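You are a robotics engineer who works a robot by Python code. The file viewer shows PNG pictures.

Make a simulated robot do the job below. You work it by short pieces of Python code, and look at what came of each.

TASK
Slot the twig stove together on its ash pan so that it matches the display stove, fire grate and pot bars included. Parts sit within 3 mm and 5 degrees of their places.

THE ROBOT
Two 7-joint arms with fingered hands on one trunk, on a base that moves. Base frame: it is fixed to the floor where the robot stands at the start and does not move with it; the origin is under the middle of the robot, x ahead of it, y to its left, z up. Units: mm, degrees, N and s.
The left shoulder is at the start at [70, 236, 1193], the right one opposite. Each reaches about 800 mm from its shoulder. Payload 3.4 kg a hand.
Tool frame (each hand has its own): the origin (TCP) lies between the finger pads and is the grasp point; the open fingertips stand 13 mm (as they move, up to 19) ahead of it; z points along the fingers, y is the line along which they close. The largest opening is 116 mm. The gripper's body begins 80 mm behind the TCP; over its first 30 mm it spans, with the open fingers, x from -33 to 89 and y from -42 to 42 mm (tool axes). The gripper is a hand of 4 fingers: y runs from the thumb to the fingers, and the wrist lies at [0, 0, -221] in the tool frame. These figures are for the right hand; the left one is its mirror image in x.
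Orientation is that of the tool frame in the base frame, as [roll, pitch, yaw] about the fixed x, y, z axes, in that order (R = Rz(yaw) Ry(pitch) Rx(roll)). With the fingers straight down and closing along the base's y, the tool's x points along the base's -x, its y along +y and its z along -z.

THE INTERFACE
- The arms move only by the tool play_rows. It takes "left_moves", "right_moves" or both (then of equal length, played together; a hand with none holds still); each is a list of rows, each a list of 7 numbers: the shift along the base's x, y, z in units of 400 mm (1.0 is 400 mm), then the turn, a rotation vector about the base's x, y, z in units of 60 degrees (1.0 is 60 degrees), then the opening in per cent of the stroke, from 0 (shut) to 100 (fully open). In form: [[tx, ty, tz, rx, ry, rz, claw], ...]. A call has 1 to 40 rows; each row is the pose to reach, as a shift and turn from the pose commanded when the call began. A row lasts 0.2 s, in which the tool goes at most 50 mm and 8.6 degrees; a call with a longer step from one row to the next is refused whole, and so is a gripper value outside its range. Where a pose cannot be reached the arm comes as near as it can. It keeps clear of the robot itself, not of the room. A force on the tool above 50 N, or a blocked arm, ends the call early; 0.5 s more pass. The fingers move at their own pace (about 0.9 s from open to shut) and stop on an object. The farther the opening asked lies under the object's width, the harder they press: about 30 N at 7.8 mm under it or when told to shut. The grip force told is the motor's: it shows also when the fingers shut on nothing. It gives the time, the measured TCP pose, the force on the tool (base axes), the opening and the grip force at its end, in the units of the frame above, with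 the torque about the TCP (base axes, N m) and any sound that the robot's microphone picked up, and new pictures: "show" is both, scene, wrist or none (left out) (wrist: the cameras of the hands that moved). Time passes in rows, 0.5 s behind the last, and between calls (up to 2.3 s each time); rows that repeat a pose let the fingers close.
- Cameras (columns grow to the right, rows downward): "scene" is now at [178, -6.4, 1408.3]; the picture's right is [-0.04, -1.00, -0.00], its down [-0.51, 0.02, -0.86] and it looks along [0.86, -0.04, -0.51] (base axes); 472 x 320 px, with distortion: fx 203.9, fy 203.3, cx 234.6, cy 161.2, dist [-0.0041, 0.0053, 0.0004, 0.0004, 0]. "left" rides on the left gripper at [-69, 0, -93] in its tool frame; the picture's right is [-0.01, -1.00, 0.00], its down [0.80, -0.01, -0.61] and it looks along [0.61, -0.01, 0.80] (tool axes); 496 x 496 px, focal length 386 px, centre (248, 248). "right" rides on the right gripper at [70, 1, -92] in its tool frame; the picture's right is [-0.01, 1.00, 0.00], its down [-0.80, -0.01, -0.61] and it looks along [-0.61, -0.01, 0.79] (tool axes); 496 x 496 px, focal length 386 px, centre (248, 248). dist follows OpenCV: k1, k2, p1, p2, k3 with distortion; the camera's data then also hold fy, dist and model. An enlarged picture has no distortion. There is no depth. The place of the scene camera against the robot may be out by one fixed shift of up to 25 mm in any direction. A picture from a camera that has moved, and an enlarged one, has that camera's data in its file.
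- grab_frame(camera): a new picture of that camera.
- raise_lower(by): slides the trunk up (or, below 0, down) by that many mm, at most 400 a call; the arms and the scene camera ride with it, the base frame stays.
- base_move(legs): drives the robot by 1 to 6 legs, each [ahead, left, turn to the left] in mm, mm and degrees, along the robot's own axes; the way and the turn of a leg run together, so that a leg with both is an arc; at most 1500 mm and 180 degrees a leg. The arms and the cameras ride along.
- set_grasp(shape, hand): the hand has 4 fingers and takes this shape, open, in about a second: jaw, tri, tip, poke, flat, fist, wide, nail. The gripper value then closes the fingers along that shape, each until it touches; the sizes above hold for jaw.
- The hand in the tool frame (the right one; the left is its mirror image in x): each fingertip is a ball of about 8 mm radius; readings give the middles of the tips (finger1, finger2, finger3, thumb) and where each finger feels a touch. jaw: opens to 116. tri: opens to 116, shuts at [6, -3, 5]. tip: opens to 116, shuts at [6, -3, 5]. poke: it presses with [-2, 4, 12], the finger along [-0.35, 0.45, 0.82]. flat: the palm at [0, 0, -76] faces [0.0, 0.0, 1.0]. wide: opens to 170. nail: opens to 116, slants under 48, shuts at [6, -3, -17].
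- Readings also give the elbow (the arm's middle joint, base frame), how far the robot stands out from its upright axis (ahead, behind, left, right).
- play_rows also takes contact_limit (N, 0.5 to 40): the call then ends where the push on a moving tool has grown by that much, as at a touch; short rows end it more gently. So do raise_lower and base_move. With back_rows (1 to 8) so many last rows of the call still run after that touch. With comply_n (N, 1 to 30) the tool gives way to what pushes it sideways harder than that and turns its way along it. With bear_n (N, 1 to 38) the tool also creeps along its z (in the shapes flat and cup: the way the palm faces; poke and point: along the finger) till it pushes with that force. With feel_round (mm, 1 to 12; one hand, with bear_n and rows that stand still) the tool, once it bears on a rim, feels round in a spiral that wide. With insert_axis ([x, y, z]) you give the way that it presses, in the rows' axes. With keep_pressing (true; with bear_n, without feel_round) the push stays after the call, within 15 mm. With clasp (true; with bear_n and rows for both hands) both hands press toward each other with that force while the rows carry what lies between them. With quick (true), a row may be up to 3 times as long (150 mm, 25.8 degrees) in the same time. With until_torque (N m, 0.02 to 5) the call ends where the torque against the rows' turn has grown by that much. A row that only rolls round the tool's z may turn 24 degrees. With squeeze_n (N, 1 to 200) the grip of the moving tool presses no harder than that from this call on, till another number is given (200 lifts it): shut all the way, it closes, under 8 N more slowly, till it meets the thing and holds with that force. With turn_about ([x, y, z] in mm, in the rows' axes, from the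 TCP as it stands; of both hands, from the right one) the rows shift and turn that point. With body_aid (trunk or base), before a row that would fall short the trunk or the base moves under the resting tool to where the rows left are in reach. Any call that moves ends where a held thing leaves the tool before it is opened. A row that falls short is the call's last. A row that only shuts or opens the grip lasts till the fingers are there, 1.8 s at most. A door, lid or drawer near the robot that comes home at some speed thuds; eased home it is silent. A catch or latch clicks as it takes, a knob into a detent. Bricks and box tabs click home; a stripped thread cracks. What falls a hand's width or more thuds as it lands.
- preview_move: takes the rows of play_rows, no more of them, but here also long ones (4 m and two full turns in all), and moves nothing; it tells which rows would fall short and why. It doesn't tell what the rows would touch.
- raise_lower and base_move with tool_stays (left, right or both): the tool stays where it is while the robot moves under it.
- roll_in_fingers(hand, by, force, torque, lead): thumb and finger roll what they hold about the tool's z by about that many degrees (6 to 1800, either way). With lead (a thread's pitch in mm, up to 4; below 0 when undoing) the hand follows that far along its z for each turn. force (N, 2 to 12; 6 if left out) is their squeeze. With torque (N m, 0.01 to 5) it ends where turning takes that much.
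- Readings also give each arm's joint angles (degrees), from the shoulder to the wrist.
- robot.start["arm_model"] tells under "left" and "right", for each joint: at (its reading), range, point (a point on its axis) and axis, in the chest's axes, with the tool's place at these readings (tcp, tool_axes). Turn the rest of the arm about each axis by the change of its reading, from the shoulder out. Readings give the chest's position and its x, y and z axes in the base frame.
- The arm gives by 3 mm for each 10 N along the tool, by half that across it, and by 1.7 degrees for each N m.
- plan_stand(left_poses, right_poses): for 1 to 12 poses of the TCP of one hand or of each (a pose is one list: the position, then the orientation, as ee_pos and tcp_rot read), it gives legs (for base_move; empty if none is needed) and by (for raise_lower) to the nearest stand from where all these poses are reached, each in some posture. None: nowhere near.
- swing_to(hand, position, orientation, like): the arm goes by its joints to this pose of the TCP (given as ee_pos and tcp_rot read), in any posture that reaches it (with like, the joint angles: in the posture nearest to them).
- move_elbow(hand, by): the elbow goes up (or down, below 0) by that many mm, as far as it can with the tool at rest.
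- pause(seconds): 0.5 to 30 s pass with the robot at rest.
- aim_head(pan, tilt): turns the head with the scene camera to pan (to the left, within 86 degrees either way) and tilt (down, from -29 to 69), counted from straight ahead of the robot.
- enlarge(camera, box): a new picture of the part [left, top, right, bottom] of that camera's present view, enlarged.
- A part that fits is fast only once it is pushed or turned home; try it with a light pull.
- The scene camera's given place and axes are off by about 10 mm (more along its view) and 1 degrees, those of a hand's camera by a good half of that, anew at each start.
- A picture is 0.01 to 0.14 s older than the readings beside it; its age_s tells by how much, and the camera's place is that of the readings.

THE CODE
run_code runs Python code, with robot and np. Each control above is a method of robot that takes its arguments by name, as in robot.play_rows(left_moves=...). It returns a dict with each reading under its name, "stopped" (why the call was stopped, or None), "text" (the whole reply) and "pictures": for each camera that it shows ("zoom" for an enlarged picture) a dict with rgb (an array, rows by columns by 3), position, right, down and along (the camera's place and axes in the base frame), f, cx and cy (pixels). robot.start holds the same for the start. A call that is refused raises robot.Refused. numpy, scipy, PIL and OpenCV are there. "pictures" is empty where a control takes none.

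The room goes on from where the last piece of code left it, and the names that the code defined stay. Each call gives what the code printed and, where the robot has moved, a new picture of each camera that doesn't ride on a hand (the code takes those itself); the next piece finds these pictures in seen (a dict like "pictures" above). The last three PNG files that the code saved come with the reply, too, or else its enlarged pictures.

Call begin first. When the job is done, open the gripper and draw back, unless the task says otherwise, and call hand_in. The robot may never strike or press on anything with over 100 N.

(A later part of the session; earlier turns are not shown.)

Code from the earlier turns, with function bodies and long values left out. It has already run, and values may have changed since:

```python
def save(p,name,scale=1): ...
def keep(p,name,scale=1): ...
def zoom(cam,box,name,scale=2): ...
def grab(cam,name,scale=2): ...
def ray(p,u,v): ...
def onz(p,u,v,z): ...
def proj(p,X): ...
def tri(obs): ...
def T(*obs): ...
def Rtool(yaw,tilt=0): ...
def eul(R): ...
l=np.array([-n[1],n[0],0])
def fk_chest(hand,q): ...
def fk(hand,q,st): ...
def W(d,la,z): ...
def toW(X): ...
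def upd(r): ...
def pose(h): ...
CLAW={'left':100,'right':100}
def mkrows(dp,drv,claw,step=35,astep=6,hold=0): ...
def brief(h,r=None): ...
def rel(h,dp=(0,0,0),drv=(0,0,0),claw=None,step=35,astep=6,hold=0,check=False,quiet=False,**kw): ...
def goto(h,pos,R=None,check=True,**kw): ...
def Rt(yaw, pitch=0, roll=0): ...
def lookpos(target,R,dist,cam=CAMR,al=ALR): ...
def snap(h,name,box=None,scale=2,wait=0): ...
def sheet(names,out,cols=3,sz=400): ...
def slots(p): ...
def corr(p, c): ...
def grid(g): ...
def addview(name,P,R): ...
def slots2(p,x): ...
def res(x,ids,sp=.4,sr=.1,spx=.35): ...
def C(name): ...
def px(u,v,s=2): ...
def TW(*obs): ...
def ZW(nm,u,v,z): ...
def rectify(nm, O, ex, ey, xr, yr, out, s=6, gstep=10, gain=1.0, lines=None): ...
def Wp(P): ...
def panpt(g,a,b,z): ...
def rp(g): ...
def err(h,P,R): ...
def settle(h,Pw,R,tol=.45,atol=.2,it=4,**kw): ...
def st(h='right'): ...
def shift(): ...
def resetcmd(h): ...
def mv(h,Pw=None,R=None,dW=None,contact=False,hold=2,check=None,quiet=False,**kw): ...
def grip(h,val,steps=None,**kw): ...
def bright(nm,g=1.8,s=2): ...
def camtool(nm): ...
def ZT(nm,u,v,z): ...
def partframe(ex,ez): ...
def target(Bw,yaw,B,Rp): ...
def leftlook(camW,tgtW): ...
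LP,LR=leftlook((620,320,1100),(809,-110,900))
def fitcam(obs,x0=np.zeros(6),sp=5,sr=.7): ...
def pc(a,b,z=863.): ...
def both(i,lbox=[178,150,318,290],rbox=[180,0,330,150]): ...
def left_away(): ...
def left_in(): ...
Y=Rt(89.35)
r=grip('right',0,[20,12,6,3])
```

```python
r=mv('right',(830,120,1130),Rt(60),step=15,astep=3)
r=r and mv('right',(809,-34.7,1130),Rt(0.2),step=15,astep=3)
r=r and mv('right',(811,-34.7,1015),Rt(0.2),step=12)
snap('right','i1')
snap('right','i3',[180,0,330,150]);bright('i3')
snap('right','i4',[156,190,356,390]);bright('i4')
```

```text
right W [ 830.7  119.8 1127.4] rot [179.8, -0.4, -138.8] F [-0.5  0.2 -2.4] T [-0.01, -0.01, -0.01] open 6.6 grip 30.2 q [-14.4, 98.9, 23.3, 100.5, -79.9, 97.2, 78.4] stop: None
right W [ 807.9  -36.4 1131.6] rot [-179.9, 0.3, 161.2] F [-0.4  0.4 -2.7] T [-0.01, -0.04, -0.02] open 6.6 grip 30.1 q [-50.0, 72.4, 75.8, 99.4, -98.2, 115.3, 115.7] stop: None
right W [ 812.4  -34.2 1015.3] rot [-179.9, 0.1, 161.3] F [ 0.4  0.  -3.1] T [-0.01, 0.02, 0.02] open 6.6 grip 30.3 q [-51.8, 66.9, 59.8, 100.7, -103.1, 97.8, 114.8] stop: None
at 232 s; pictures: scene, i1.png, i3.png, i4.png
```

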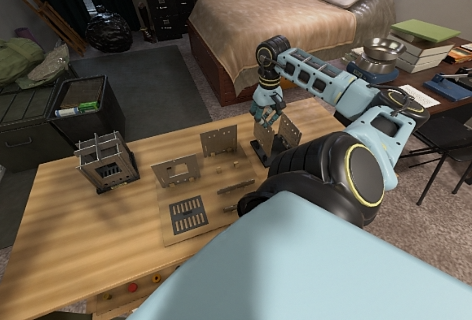

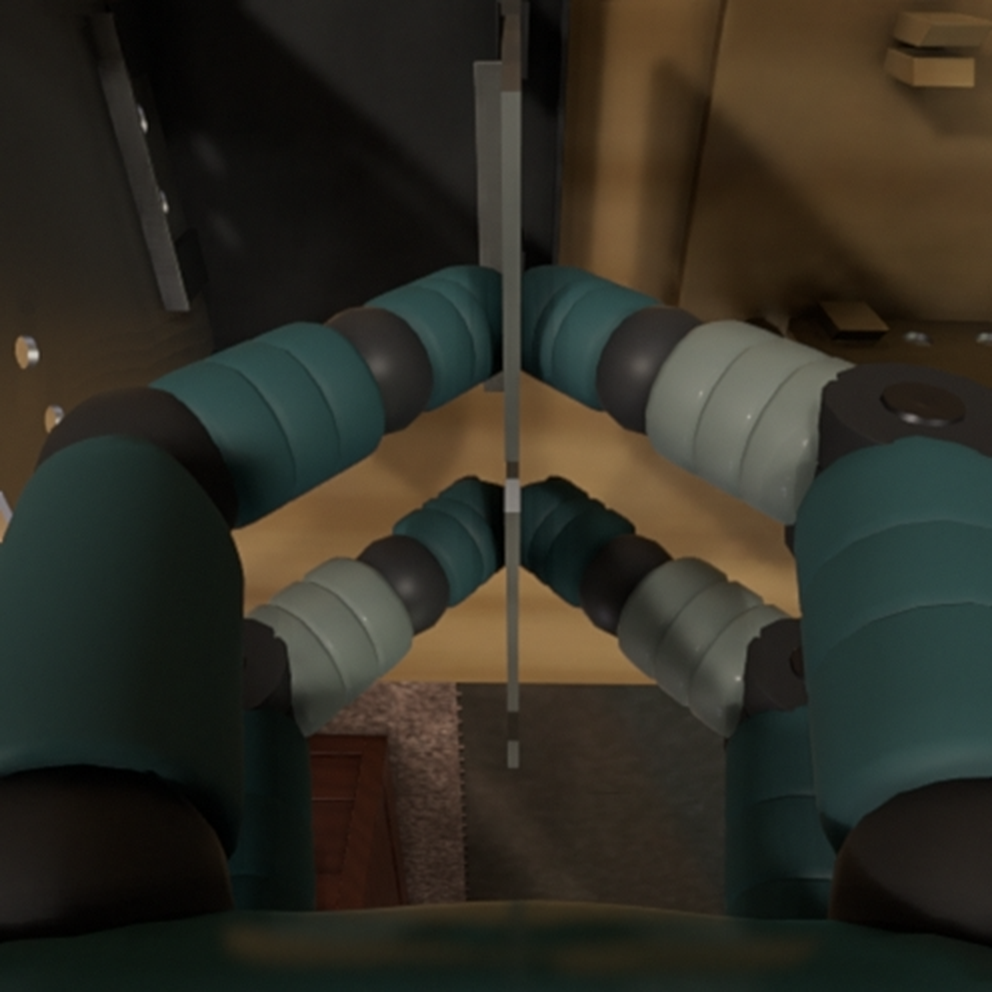

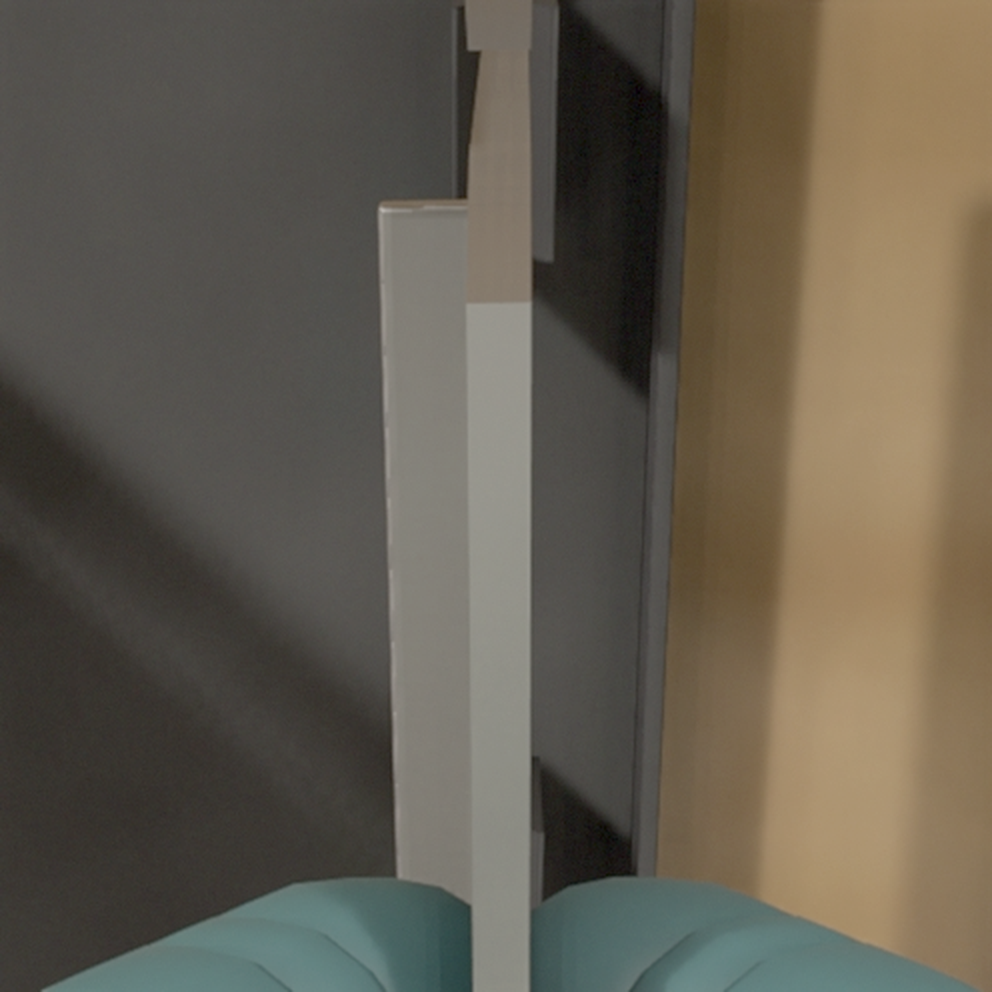

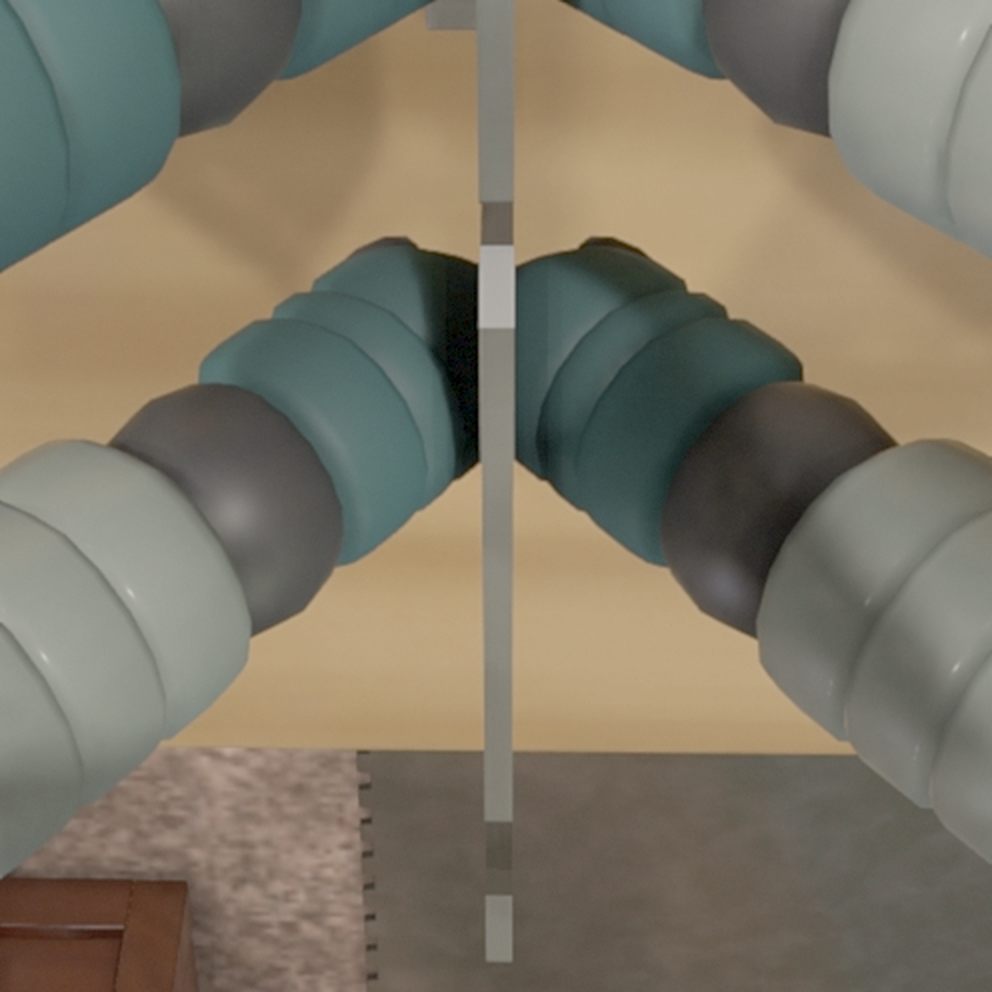

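```python
for nm,u,v in (('i3',499,302),('i4',497,202),('i4',497,328),('i4',499,822),('i4',499,962)):
    print('top',ZT(nm,u,v,-11.3))
print('bottom',ZT('i3',499,302,118.7),ZT('i3',501,900,118.7))
for u,v in ((452,8),(558,8),(553,261),(544,832)): print('clip top',ZW('i3',u,v,876))
print('ledge',ZT('i3',379,208,87.7),ZT('i4',427,29,87.7))
mv('right',(806.5,-34.5,1005),Rt(0.2),step=5)
left_in()
snap('left','v2',[190,140,350,300]);bright('v2',1.4)
```

```text
top [ 48.2  -2.2 -11.3]
top [  2.6  -1.8 -11.3]
top [ -6.2  -1.7 -11.3]
top [-51.9  -1.3 -11.3]
top [-69.3  -1.2 -11.3]
bottom [ 26.6  -1.1 118.7] [-20.4  -0.8 118.7]
clip top [768.7 -39.4 876. ]
clip top [768.7 -31.1 876. ]
clip top [786.4 -31.1 876. ]
clip top [834.3 -30.8 876. ]
ledge [37.2 -9.1 87.7] [-42.3  -8.4  87.7]
right W [ 805.5  -34.5 1005.1] rot [-179.9, 0.1, 161.3] F [ 0.2  0.3 -2.2] T [0.02, -0.02, 0.02] open 6.7 grip 30.0 q [-52.3, 65.4, 59.1, 102.1, -103.9, 96.9, 115.0] stop: None
left W [ 663.   220.9 1053.5] rot [180.0, -29.8, -85.4] F [ 0.7 -0.8 -0.2] T [-0.01, -0.01, -0.03] open 115.9 grip 0.0 q [100.0, -17.3, -101.8, 74.9, -69.6, 49.3, 75.6] stop: None
at 237 s; pictures: scene, v2.png
```

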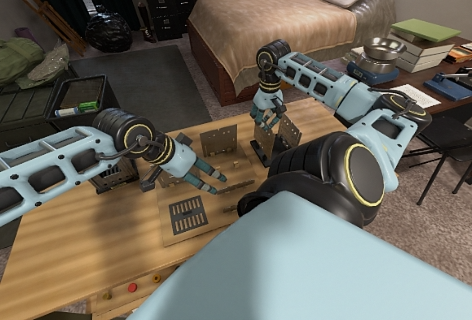

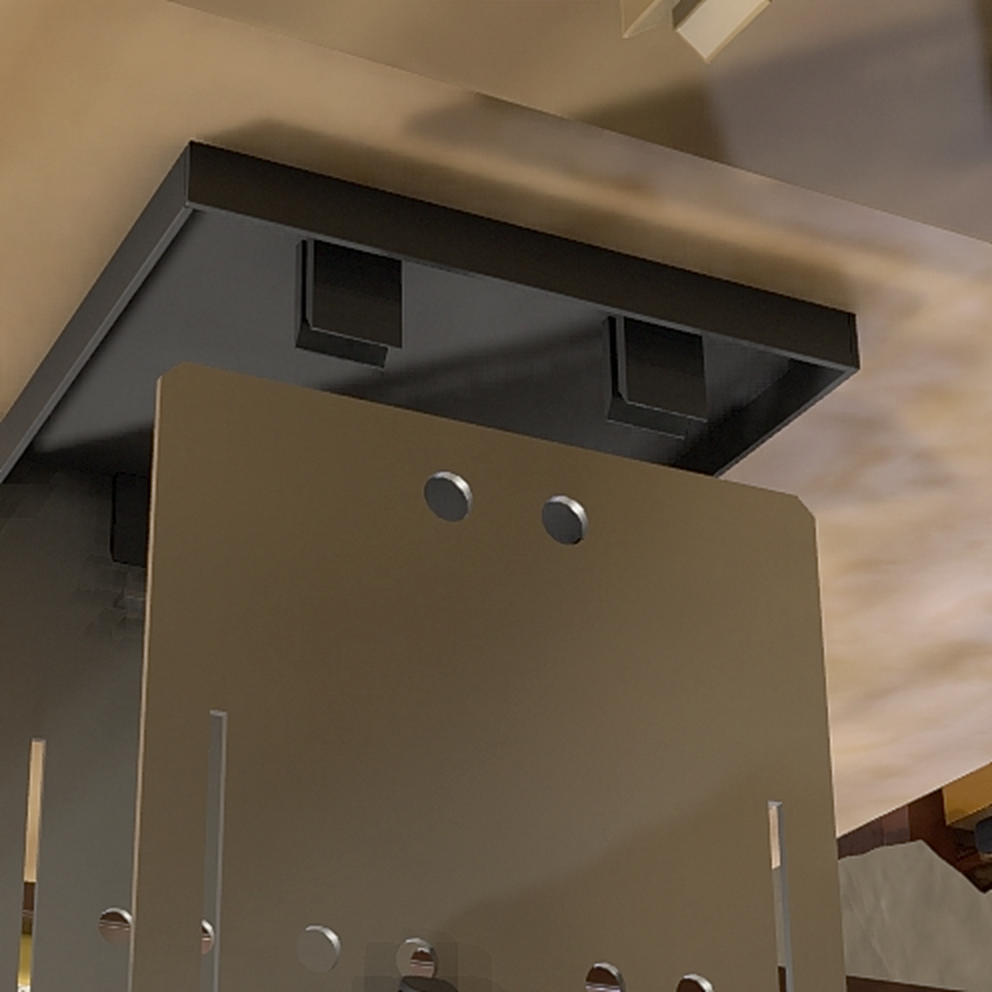

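```python
rectify('v2',(809,-34,852),(-1,0,0),(0,0,1),(-80,80),(-15,110),'a.png',gain=1.4)
snap('right','i3',[180,0,330,150]);bright('i3')
```

```text
at 237 s; pictures: a.png, i3.png
```

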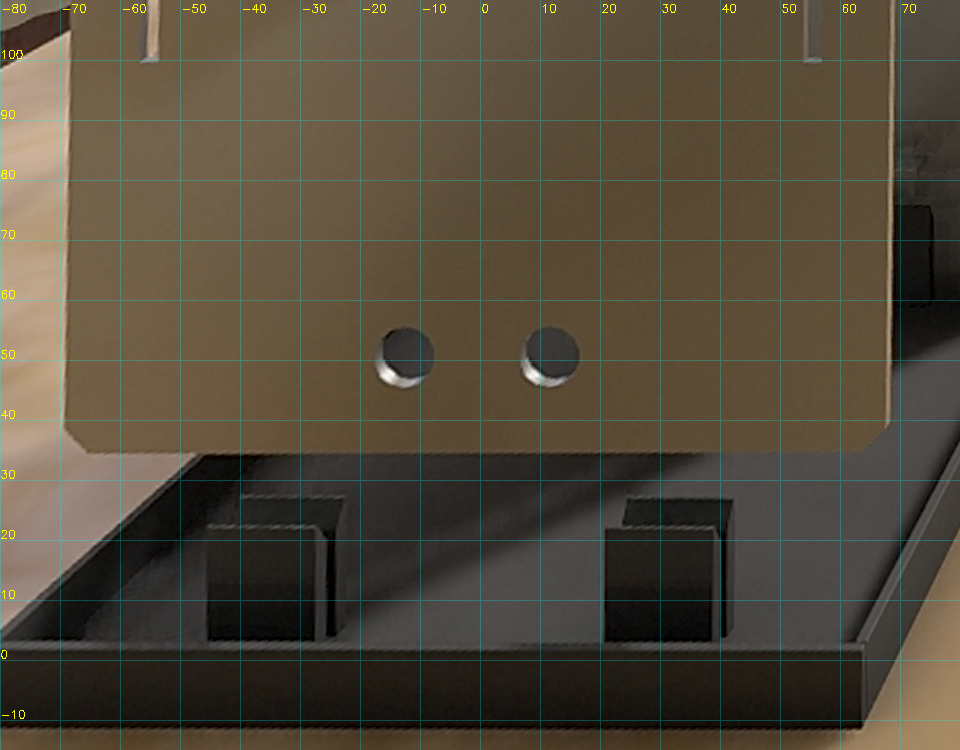

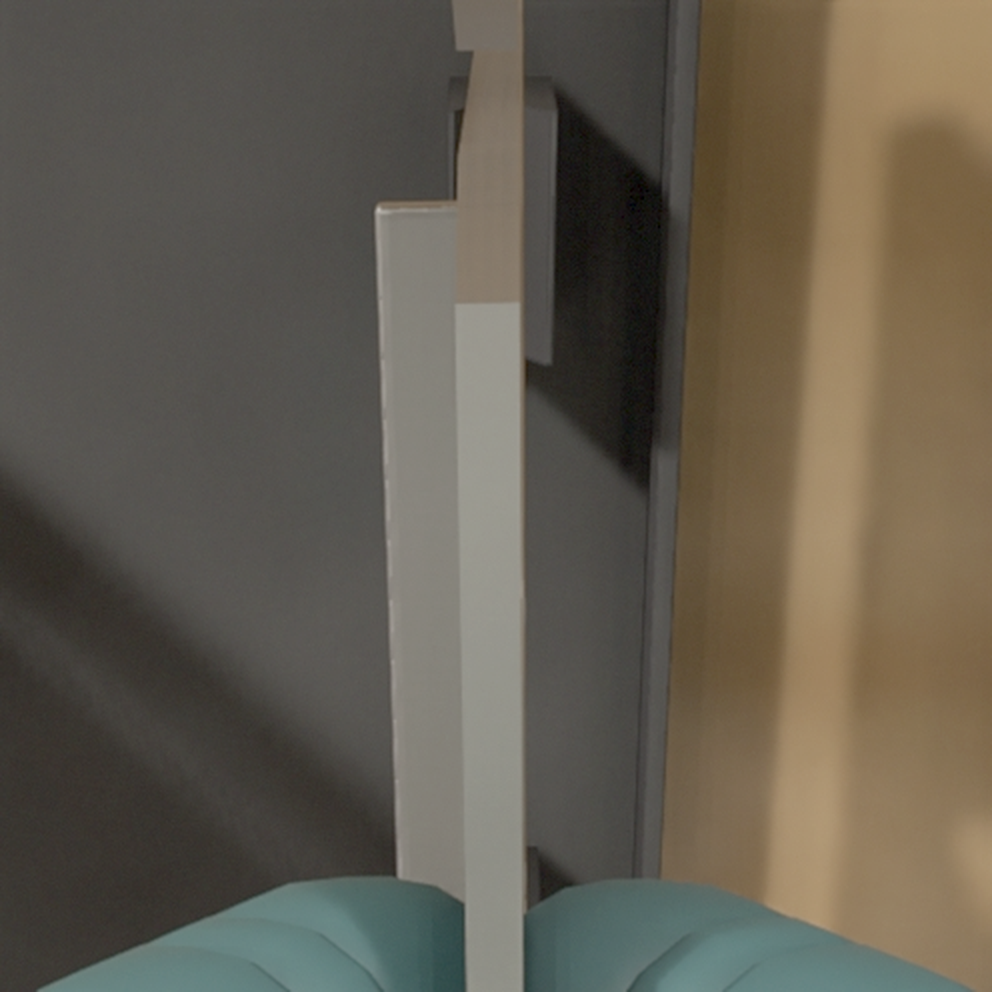

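```python
P0=np.array([806.1,-33.7,0]);R=Rt(0.4)
r=mv('right',P0+[0,0,988],R,step=2,contact_limit=4)
both(1,[190,140,350,300])
if not r['stopped']: r=mv('right',P0+[0,0,977],R,step=2,contact_limit=4,contact=True)
if not r['stopped']: r=mv('right',P0+[0,0,967],R,step=1,contact_limit=4,contact=True)
both(2,[190,140,350,300])
```

```text
right W [805.2 -34.5 987.2] rot [180.0, -0.4, 161.3] F [ 0.8  1.4 -2.8] T [-0.01, -0.11, -0.16] open 6.6 grip 29.8 q [-48.6, 64.1, 54.2, 101.4, -106.0, 95.9, 114.4] stop: None
right W [805.7 -34.4 980.2] rot [180.0, -0.4, 161.3] F [ 1.5  0.6 -1.9] T [0.0, -0.06, -0.16] open 6.6 grip 29.9 q [-48.6, 64.0, 52.9, 101.2, -106.2, 94.7, 114.5] stop: stopped in row 8 (right hand): the force on the tool changed by as much as was asked; the commanded pose now lies on the row's line, as far along as the tool got
at 241 s; pictures: scene, both1.png, both2.png
```

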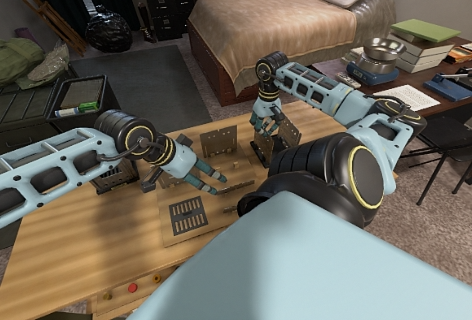

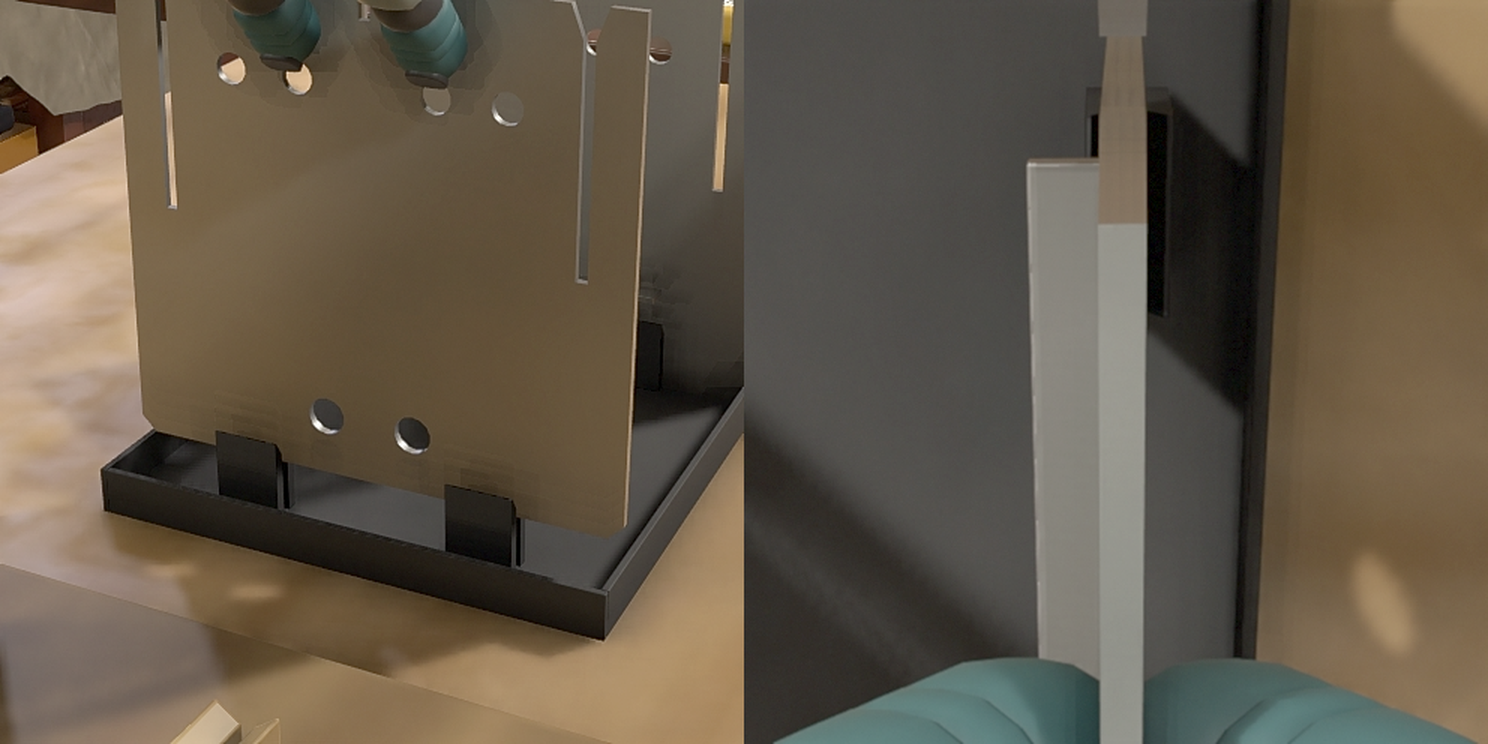

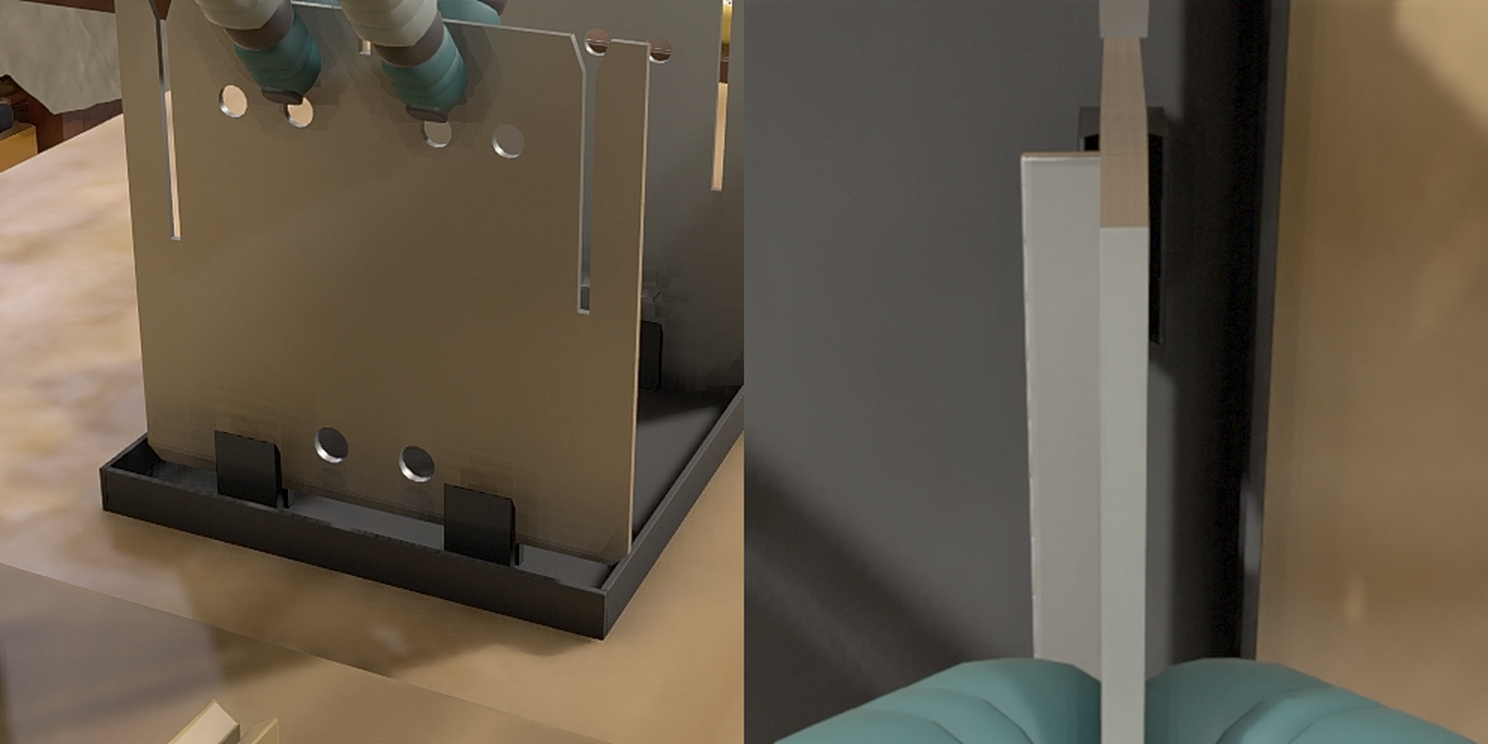

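```python
r=rel('right',W(1.2,0,0.5),np.radians([0,0,-.6]),hold=4)
r=rel('right',W(0,0,-12),step=1,hold=3,contact_limit=4)
both(2,[190,140,350,300])
```

```text
right W [806.6 -33.9 981.5] rot [-180.0, -0.6, 161.2] F [-0.5 -0.8 -4.2] T [-0.03, 0.03, -0.1] open 6.6 grip 30.2 q [-48.5, 64.4, 52.8, 100.9, -106.1, 94.8, 114.6] stop: None
right W [805.5 -35.3 979.3] rot [-180.0, -0.6, 161.2] F [ 1.   0.1 -1.2] T [-0.04, -0.0, -0.12] open 6.6 grip 30.0 q [-48.5, 64.2, 52.7, 100.8, -106.2, 94.6, 114.5] stop: stopped in row 4 (right hand): the force on the tool changed by as much as was asked; the commanded pose now lies on the row's line, as far along as the tool got
at 244 s; pictures: scene, both2.png
```

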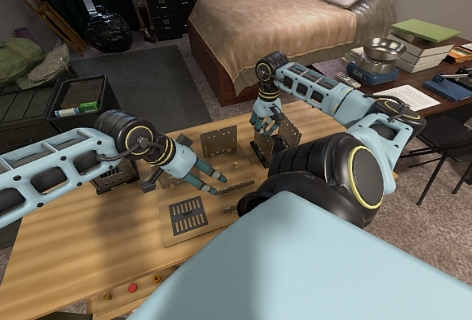

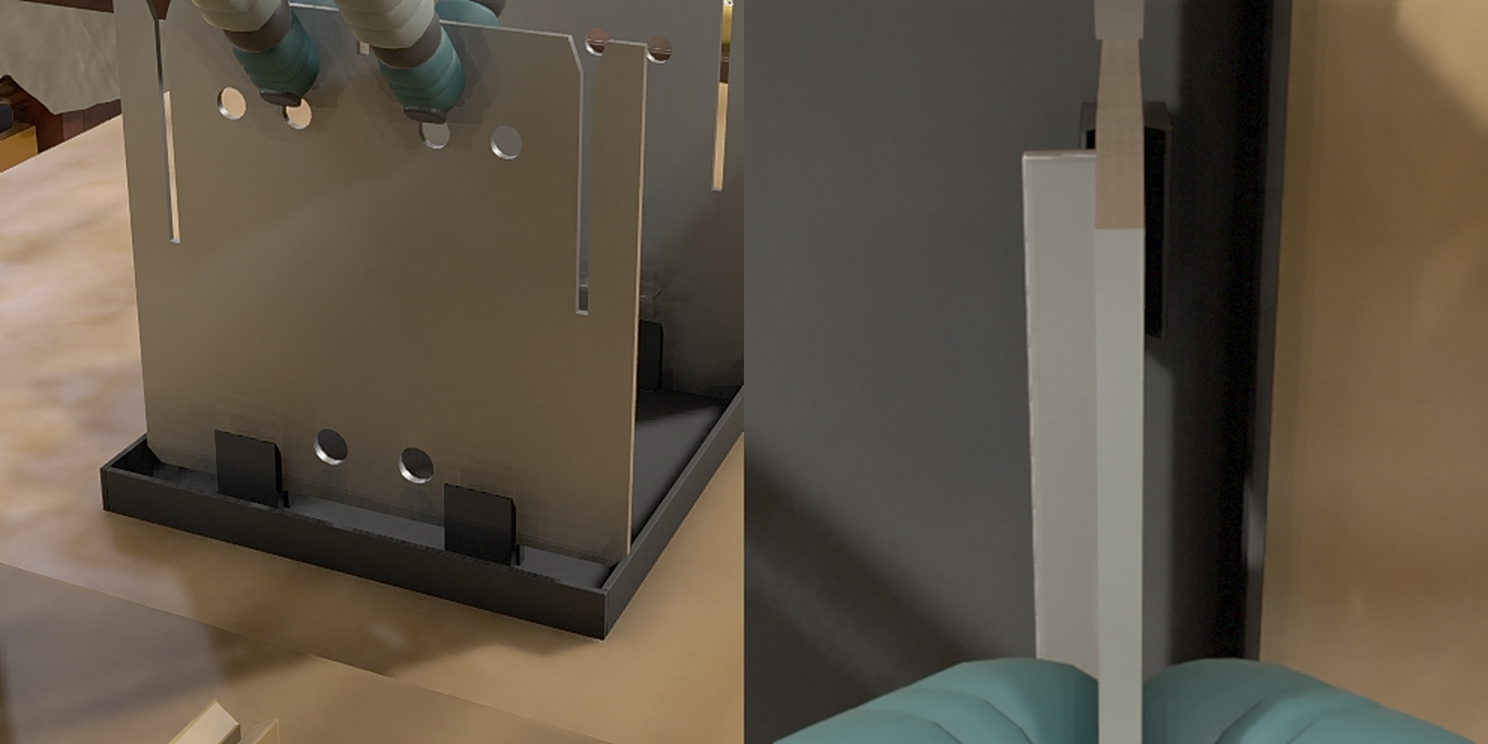

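```python
r=rel('right',W(0.8,0.3,0.5),np.radians(np.array([0,0,-.7])-0.6*l),hold=4)
r=rel('right',W(0,0,-12),step=1,hold=3,contact_limit=6)
both(2,[190,140,350,300])
```

```text
right W [806.9 -35.  978.9] rot [-179.9, 0.3, 160.2] F [ 0.2 -0.2 -3.1] T [-0.04, 0.03, 0.01] open 6.6 grip 29.4 q [-48.4, 63.7, 52.9, 101.3, -106.8, 94.2, 115.5] stop: None
right W [808.4 -33.6 971.8] rot [-180.0, 0.1, 160.2] F [-0.5 -0.5  0.9] T [0.0, 0.09, -0.01] open 6.7 grip 30.3 q [-48.2, 64.1, 51.2, 100.6, -106.9, 92.9, 115.6] stop: stopped in row 12 (right hand): the force on the tool changed by as much as was asked; the commanded pose now lies on the row's line, as far along as the tool got
at 248 s; pictures: scene, both2.png
```

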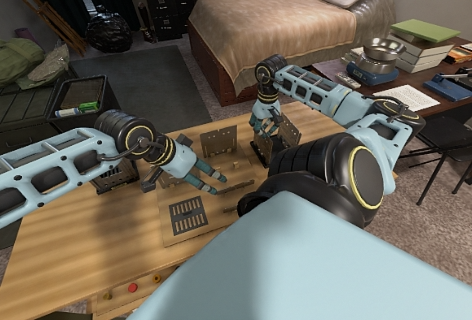

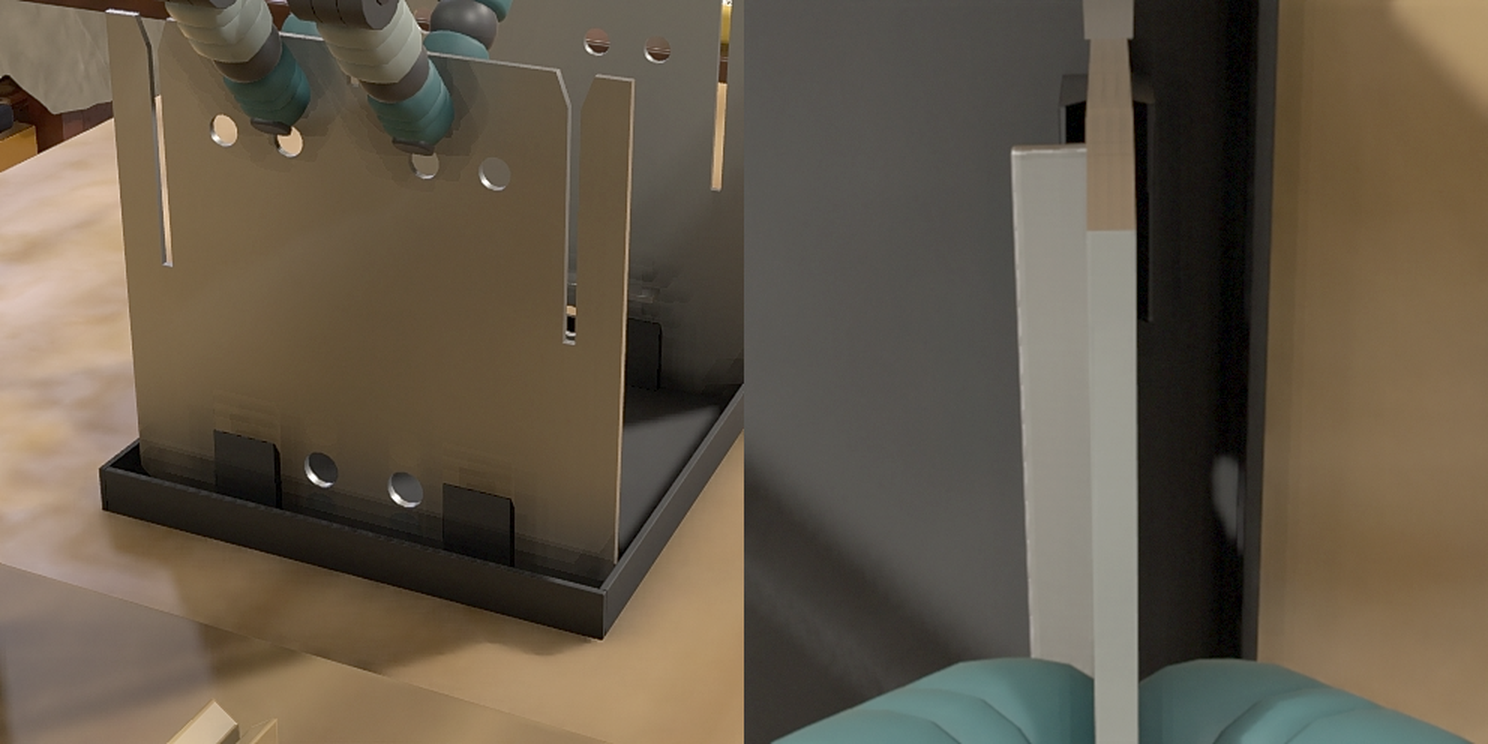

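```python
grip('right',30,[4,8,12,18,24]);resetcmd('right')
mv('right',dW=(0,0,45),step=10)
mv('right',(770,-89,1050),Rt(0),step=20,claw=100)
snap('right','q1',wait=.5)
mv('right',(809,-130,1060),Rt(90),step=20)
snap('right','q2',wait=.5)
snap('left','v2',[150,150,350,350]);bright('v2',1.4)
```

```text
right W [808.6 -33.5 971.6] rot [180.0, 0.3, 160.1] F [-0.3  0.9  0.6] T [0.0, 0.02, 0.03] open 35.7 grip 0.0 q [-48.2, 64.0, 51.2, 100.7, -106.9, 92.8, 115.6] stop: None
   right_fingertips: [[19.2, 25.9, 3.4], [-19.4, 25.9, 3.5], [-19.6, -25.8, 4.0], [18.7, -25.2, 3.0]]
right W [ 807.5  -33.2 1018.5] rot [179.9, 0.3, 160.1] F [ 0.1 -0.3 -0.9] T [-0.02, 0.0, -0.02] open 35.7 grip 0.1 q [-46.8, 64.4, 57.8, 102.5, -105.6, 100.8, 115.9] stop: None
right W [ 765.8  -89.2 1051.9] rot [-179.9, -0.1, 160.9] F [ 0.1 -0.5  1. ] T [0.02, -0.0, -0.01] open 115.5 grip 0.1 q [-49.0, 55.2, 71.6, 105.7, -108.0, 111.3, 105.9] stop: None
right W [ 811.3 -131.5 1059.4] rot [-179.9, 0.1, -108.9] F [ 0.1 -0.7  0.9] T [-0.02, 0.02, 0.0] open 115.5 grip 0.0 q [-51.6, 64.1, 72.2, 88.5, -106.9, 106.4, 7.3] stop: None
at 258 s; pictures: scene, q1.png, q2.png, v2.png
```

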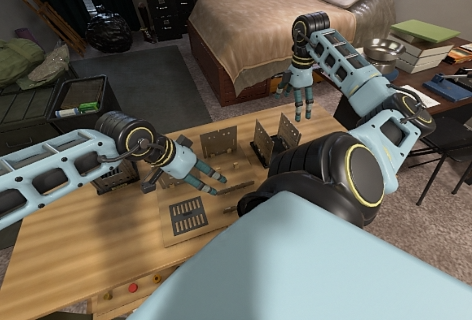

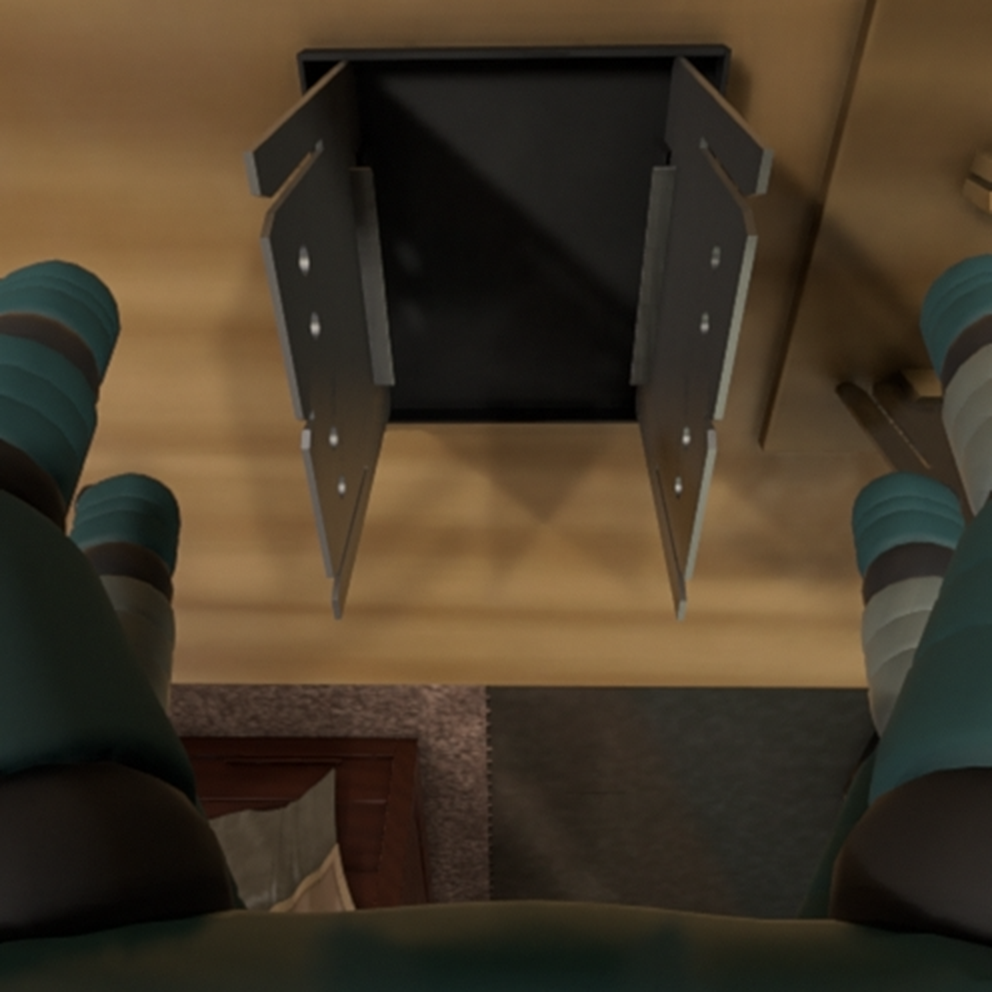

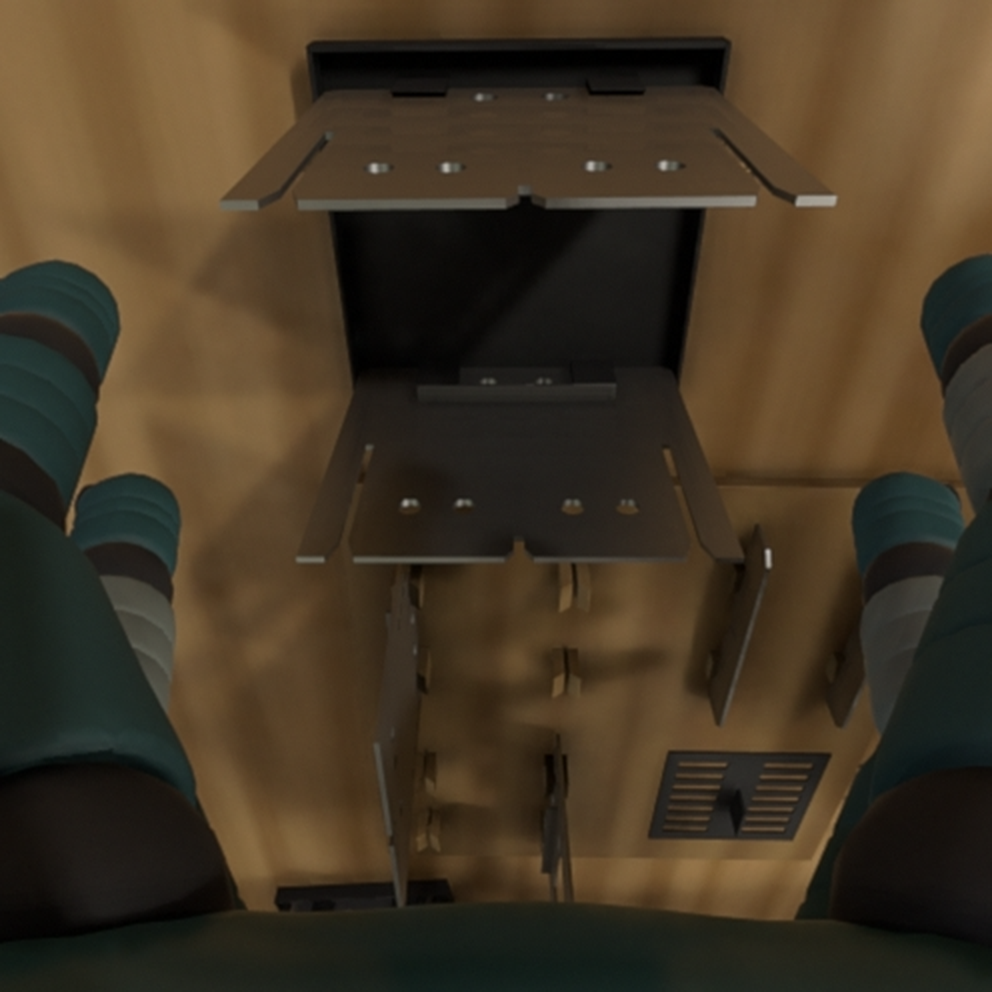

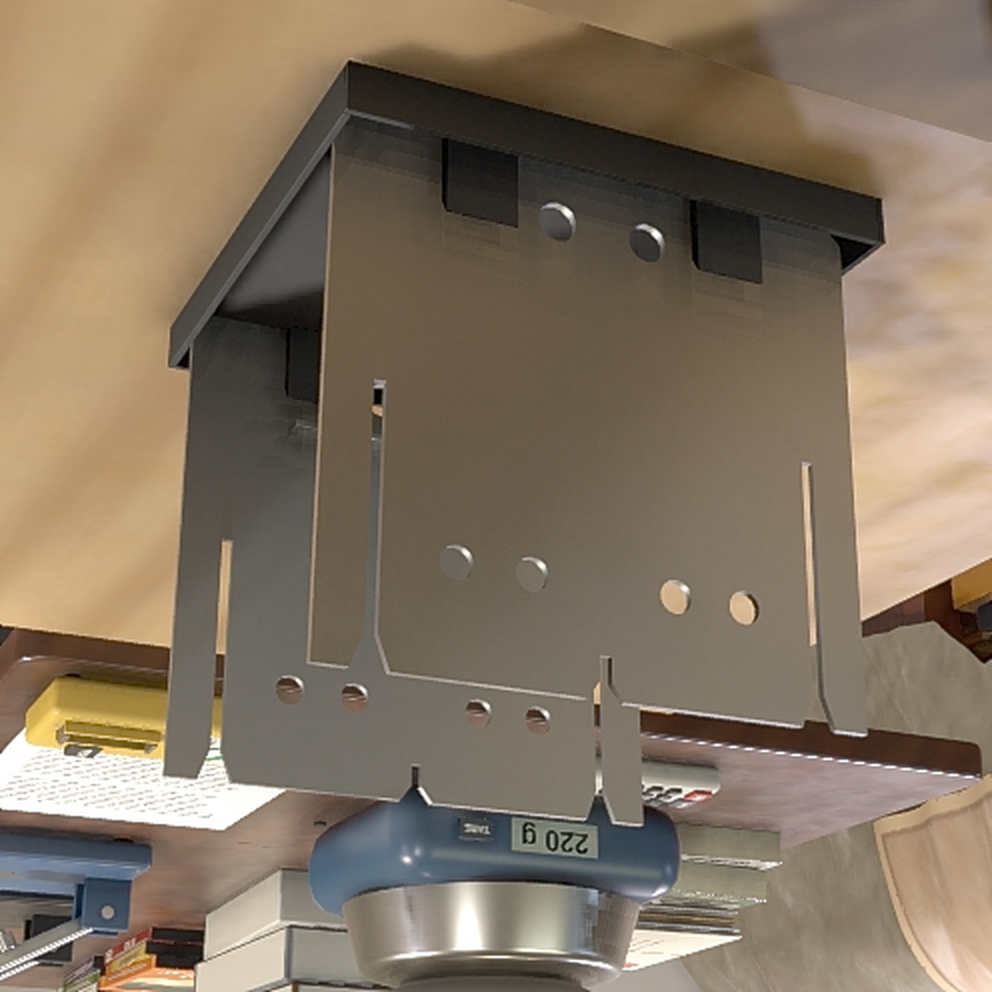

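```python
print('R near',TW(('q1',250,152),('q2',836,201)),'R far',TW(('q1',337,619),('q2',222,205)))
print('L near',TW(('q1',769,150),('q2',744,560)),'L far',TW(('q1',682,619),('q2',297,560)))
print('ledge L',TW(('q1',653,168),('q2',615,387)),TW(('q1',630,385),('q2',417,387)))
print('ledge R',ZW('q1',371,168,884),ZW('q1',394,385,884))
print('pan',ZW('q1',298,53,863),ZW('q1',731,50,863),ZW('q2',307,47,863),ZW('q2',731,42,863))
rectify('q1',(809,-89.5,983),(0,-1,0),(1,0,0),(-80,80),(-80,80),'a.png',gain=1.3)
rectify('c14',(656.8,292.2,861.6),(0,-1,0),(1,0,0),(-65,65),(-65,65),'b.png',gain=1.8,s=7)
rectify('c12',(655.6,292.2,861.6),(0,-1,0),(0,0,1),(-40,40),(-10,40),'c.png',gain=2.2,s=10,gstep=5)
```

```text
R near (array([ 741.2, -143.1,  986. ]), [0.5, 0.5]) R far (array([ 875. , -142.9,  986.1]), [0.2, 0.2])
L near (array([741.5, -38.8, 986.1]), [0.4, 0.4]) L far (array([875.9, -37.7, 985. ]), [0.3, 0.3])
ledge L (array([769.1, -43.7, 888.7]), [0.1, 0.1]) (array([847.8, -43.7, 889. ]), [0.3, 0.3])
ledge R [ 769.8 -135.4  884. ] [ 850.4 -134.9  884. ]
pan [ 739.2 -159.   863. ] [739.3 -17.7 863. ] [ 878.9 -158.4  863. ] [ 737.7 -159.2  863. ]
at 258 s; pictures: a.png, b.png, c.png
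```

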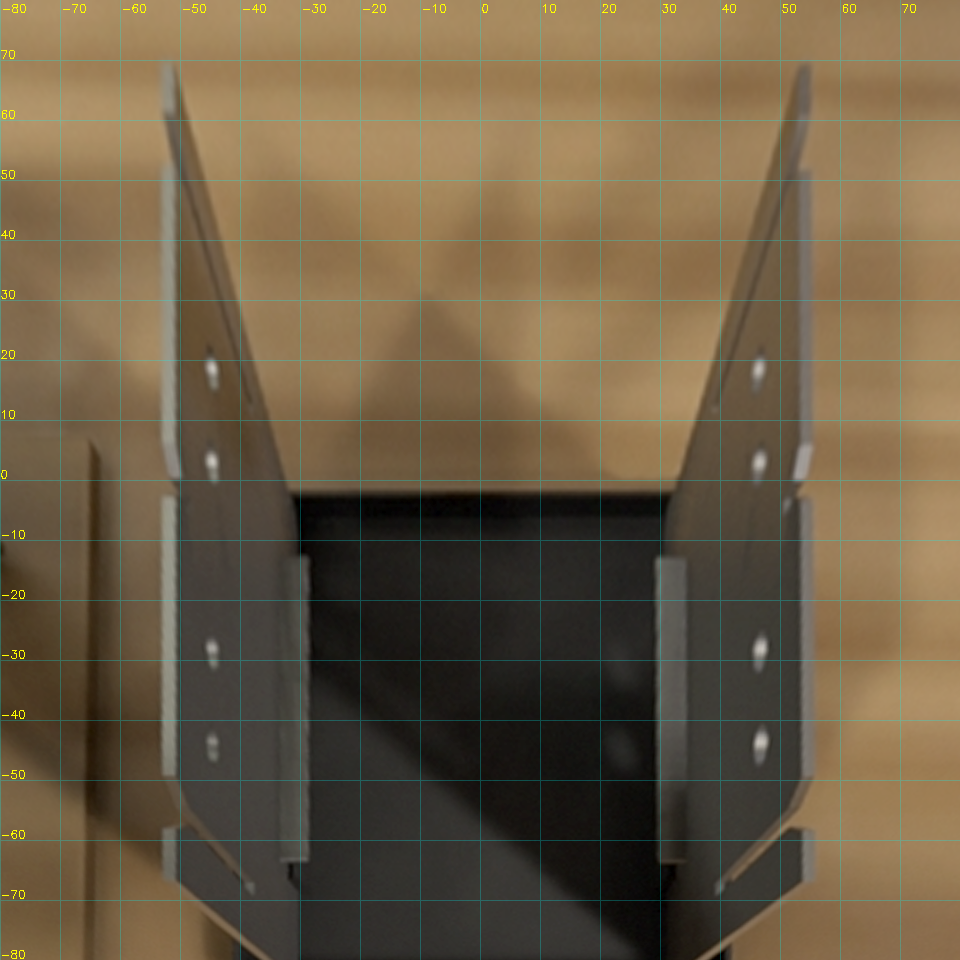

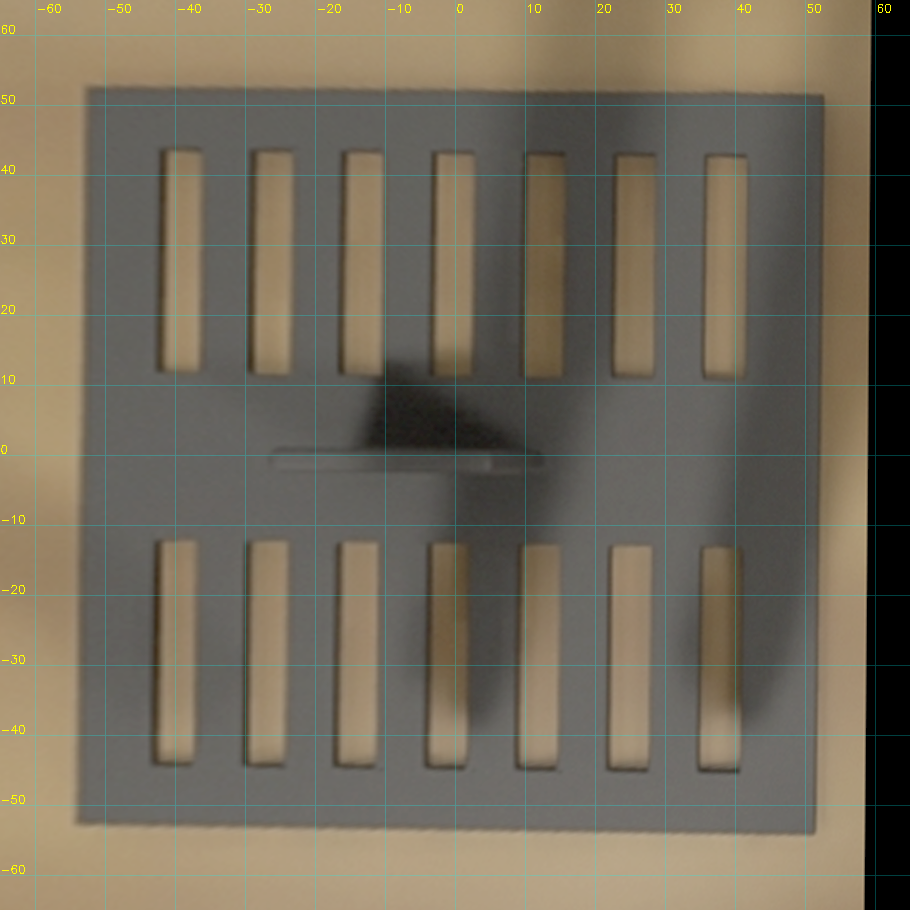

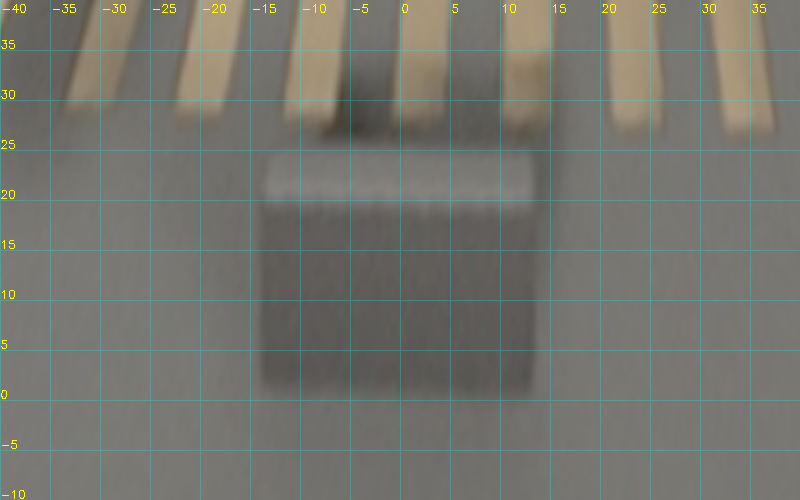

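```python
mv('right',(809,-110,1040),Rt(23),step=20)
def shape(h,s):
    r=upd(robot.set_grasp(shape=s,hand=h));CLAW[h]=100;print(s,r[h+'_fingertips'],r[h+'_opening'])
shape('right','tri');grip('right',3,[30])
snap('left','t1',[140,290,346,496])
rectify('t1',toW(pose('right')[0]),toW(pose('right')[1].apply([1,0,0])),(0,0,1),(-90,110),(-20,150),'t1.png',s=5,gain=1.5)
snap('right','t2')
shape('right','tip');grip('right',3,[30])
snap('right','t3')
```

```text
right W [ 808.6 -108.8 1039.7] rot [179.9, 0.0, -176.0] F [ 1.1 -0.4  0.6] T [-0.01, 0.02, 0.01] open 115.5 grip 0.1 q [-44.6, 61.9, 65.0, 92.2, -109.9, 106.5, 77.3] stop: None
tri [[18.8, 66.5, 5.0], [-19.7, 66.2, 5.2], [-18.7, -66.1, 4.8], [17.5, -66.2, 5.1]] 115.5
right W [ 808.4 -108.5 1039.6] rot [179.9, 0.0, -175.9] F [ 0.2 -0.3 -0.8] T [-0.02, -0.02, -0.02] open 3.2 grip 0.1 q [-44.6, 61.8, 65.0, 92.2, -109.8, 106.6, 77.2] stop: None
   right_fingertips: [[19.0, 9.0, 4.4], [-18.3, 8.8, 3.8], [-19.4, -8.7, 3.5], [19.3, -8.8, 5.0]]
tip [[19.7, 64.4, 6.0], [-18.4, 64.0, 5.1], [-19.0, -65.5, 6.1], [17.9, -65.5, 4.8]] 115.8
right W [ 808.4 -108.5 1039.6] rot [179.9, 0.0, -175.9] F [-0.1 -0.3 -1.2] T [0.02, -0.02, 0.01] open 4.5 grip 0.1 q [-44.6, 61.8, 65.0, 92.2, -109.8, 106.6, 77.2] stop: None
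   right_fingertips: [[18.1, 8.6, 4.1], [-19.2, 9.0, 4.3], [-18.9, -9.5, 4.5], [19.2, -10.4, 3.6]]
at 269 s; pictures: scene, t1.png, t2.png, t3.png
```

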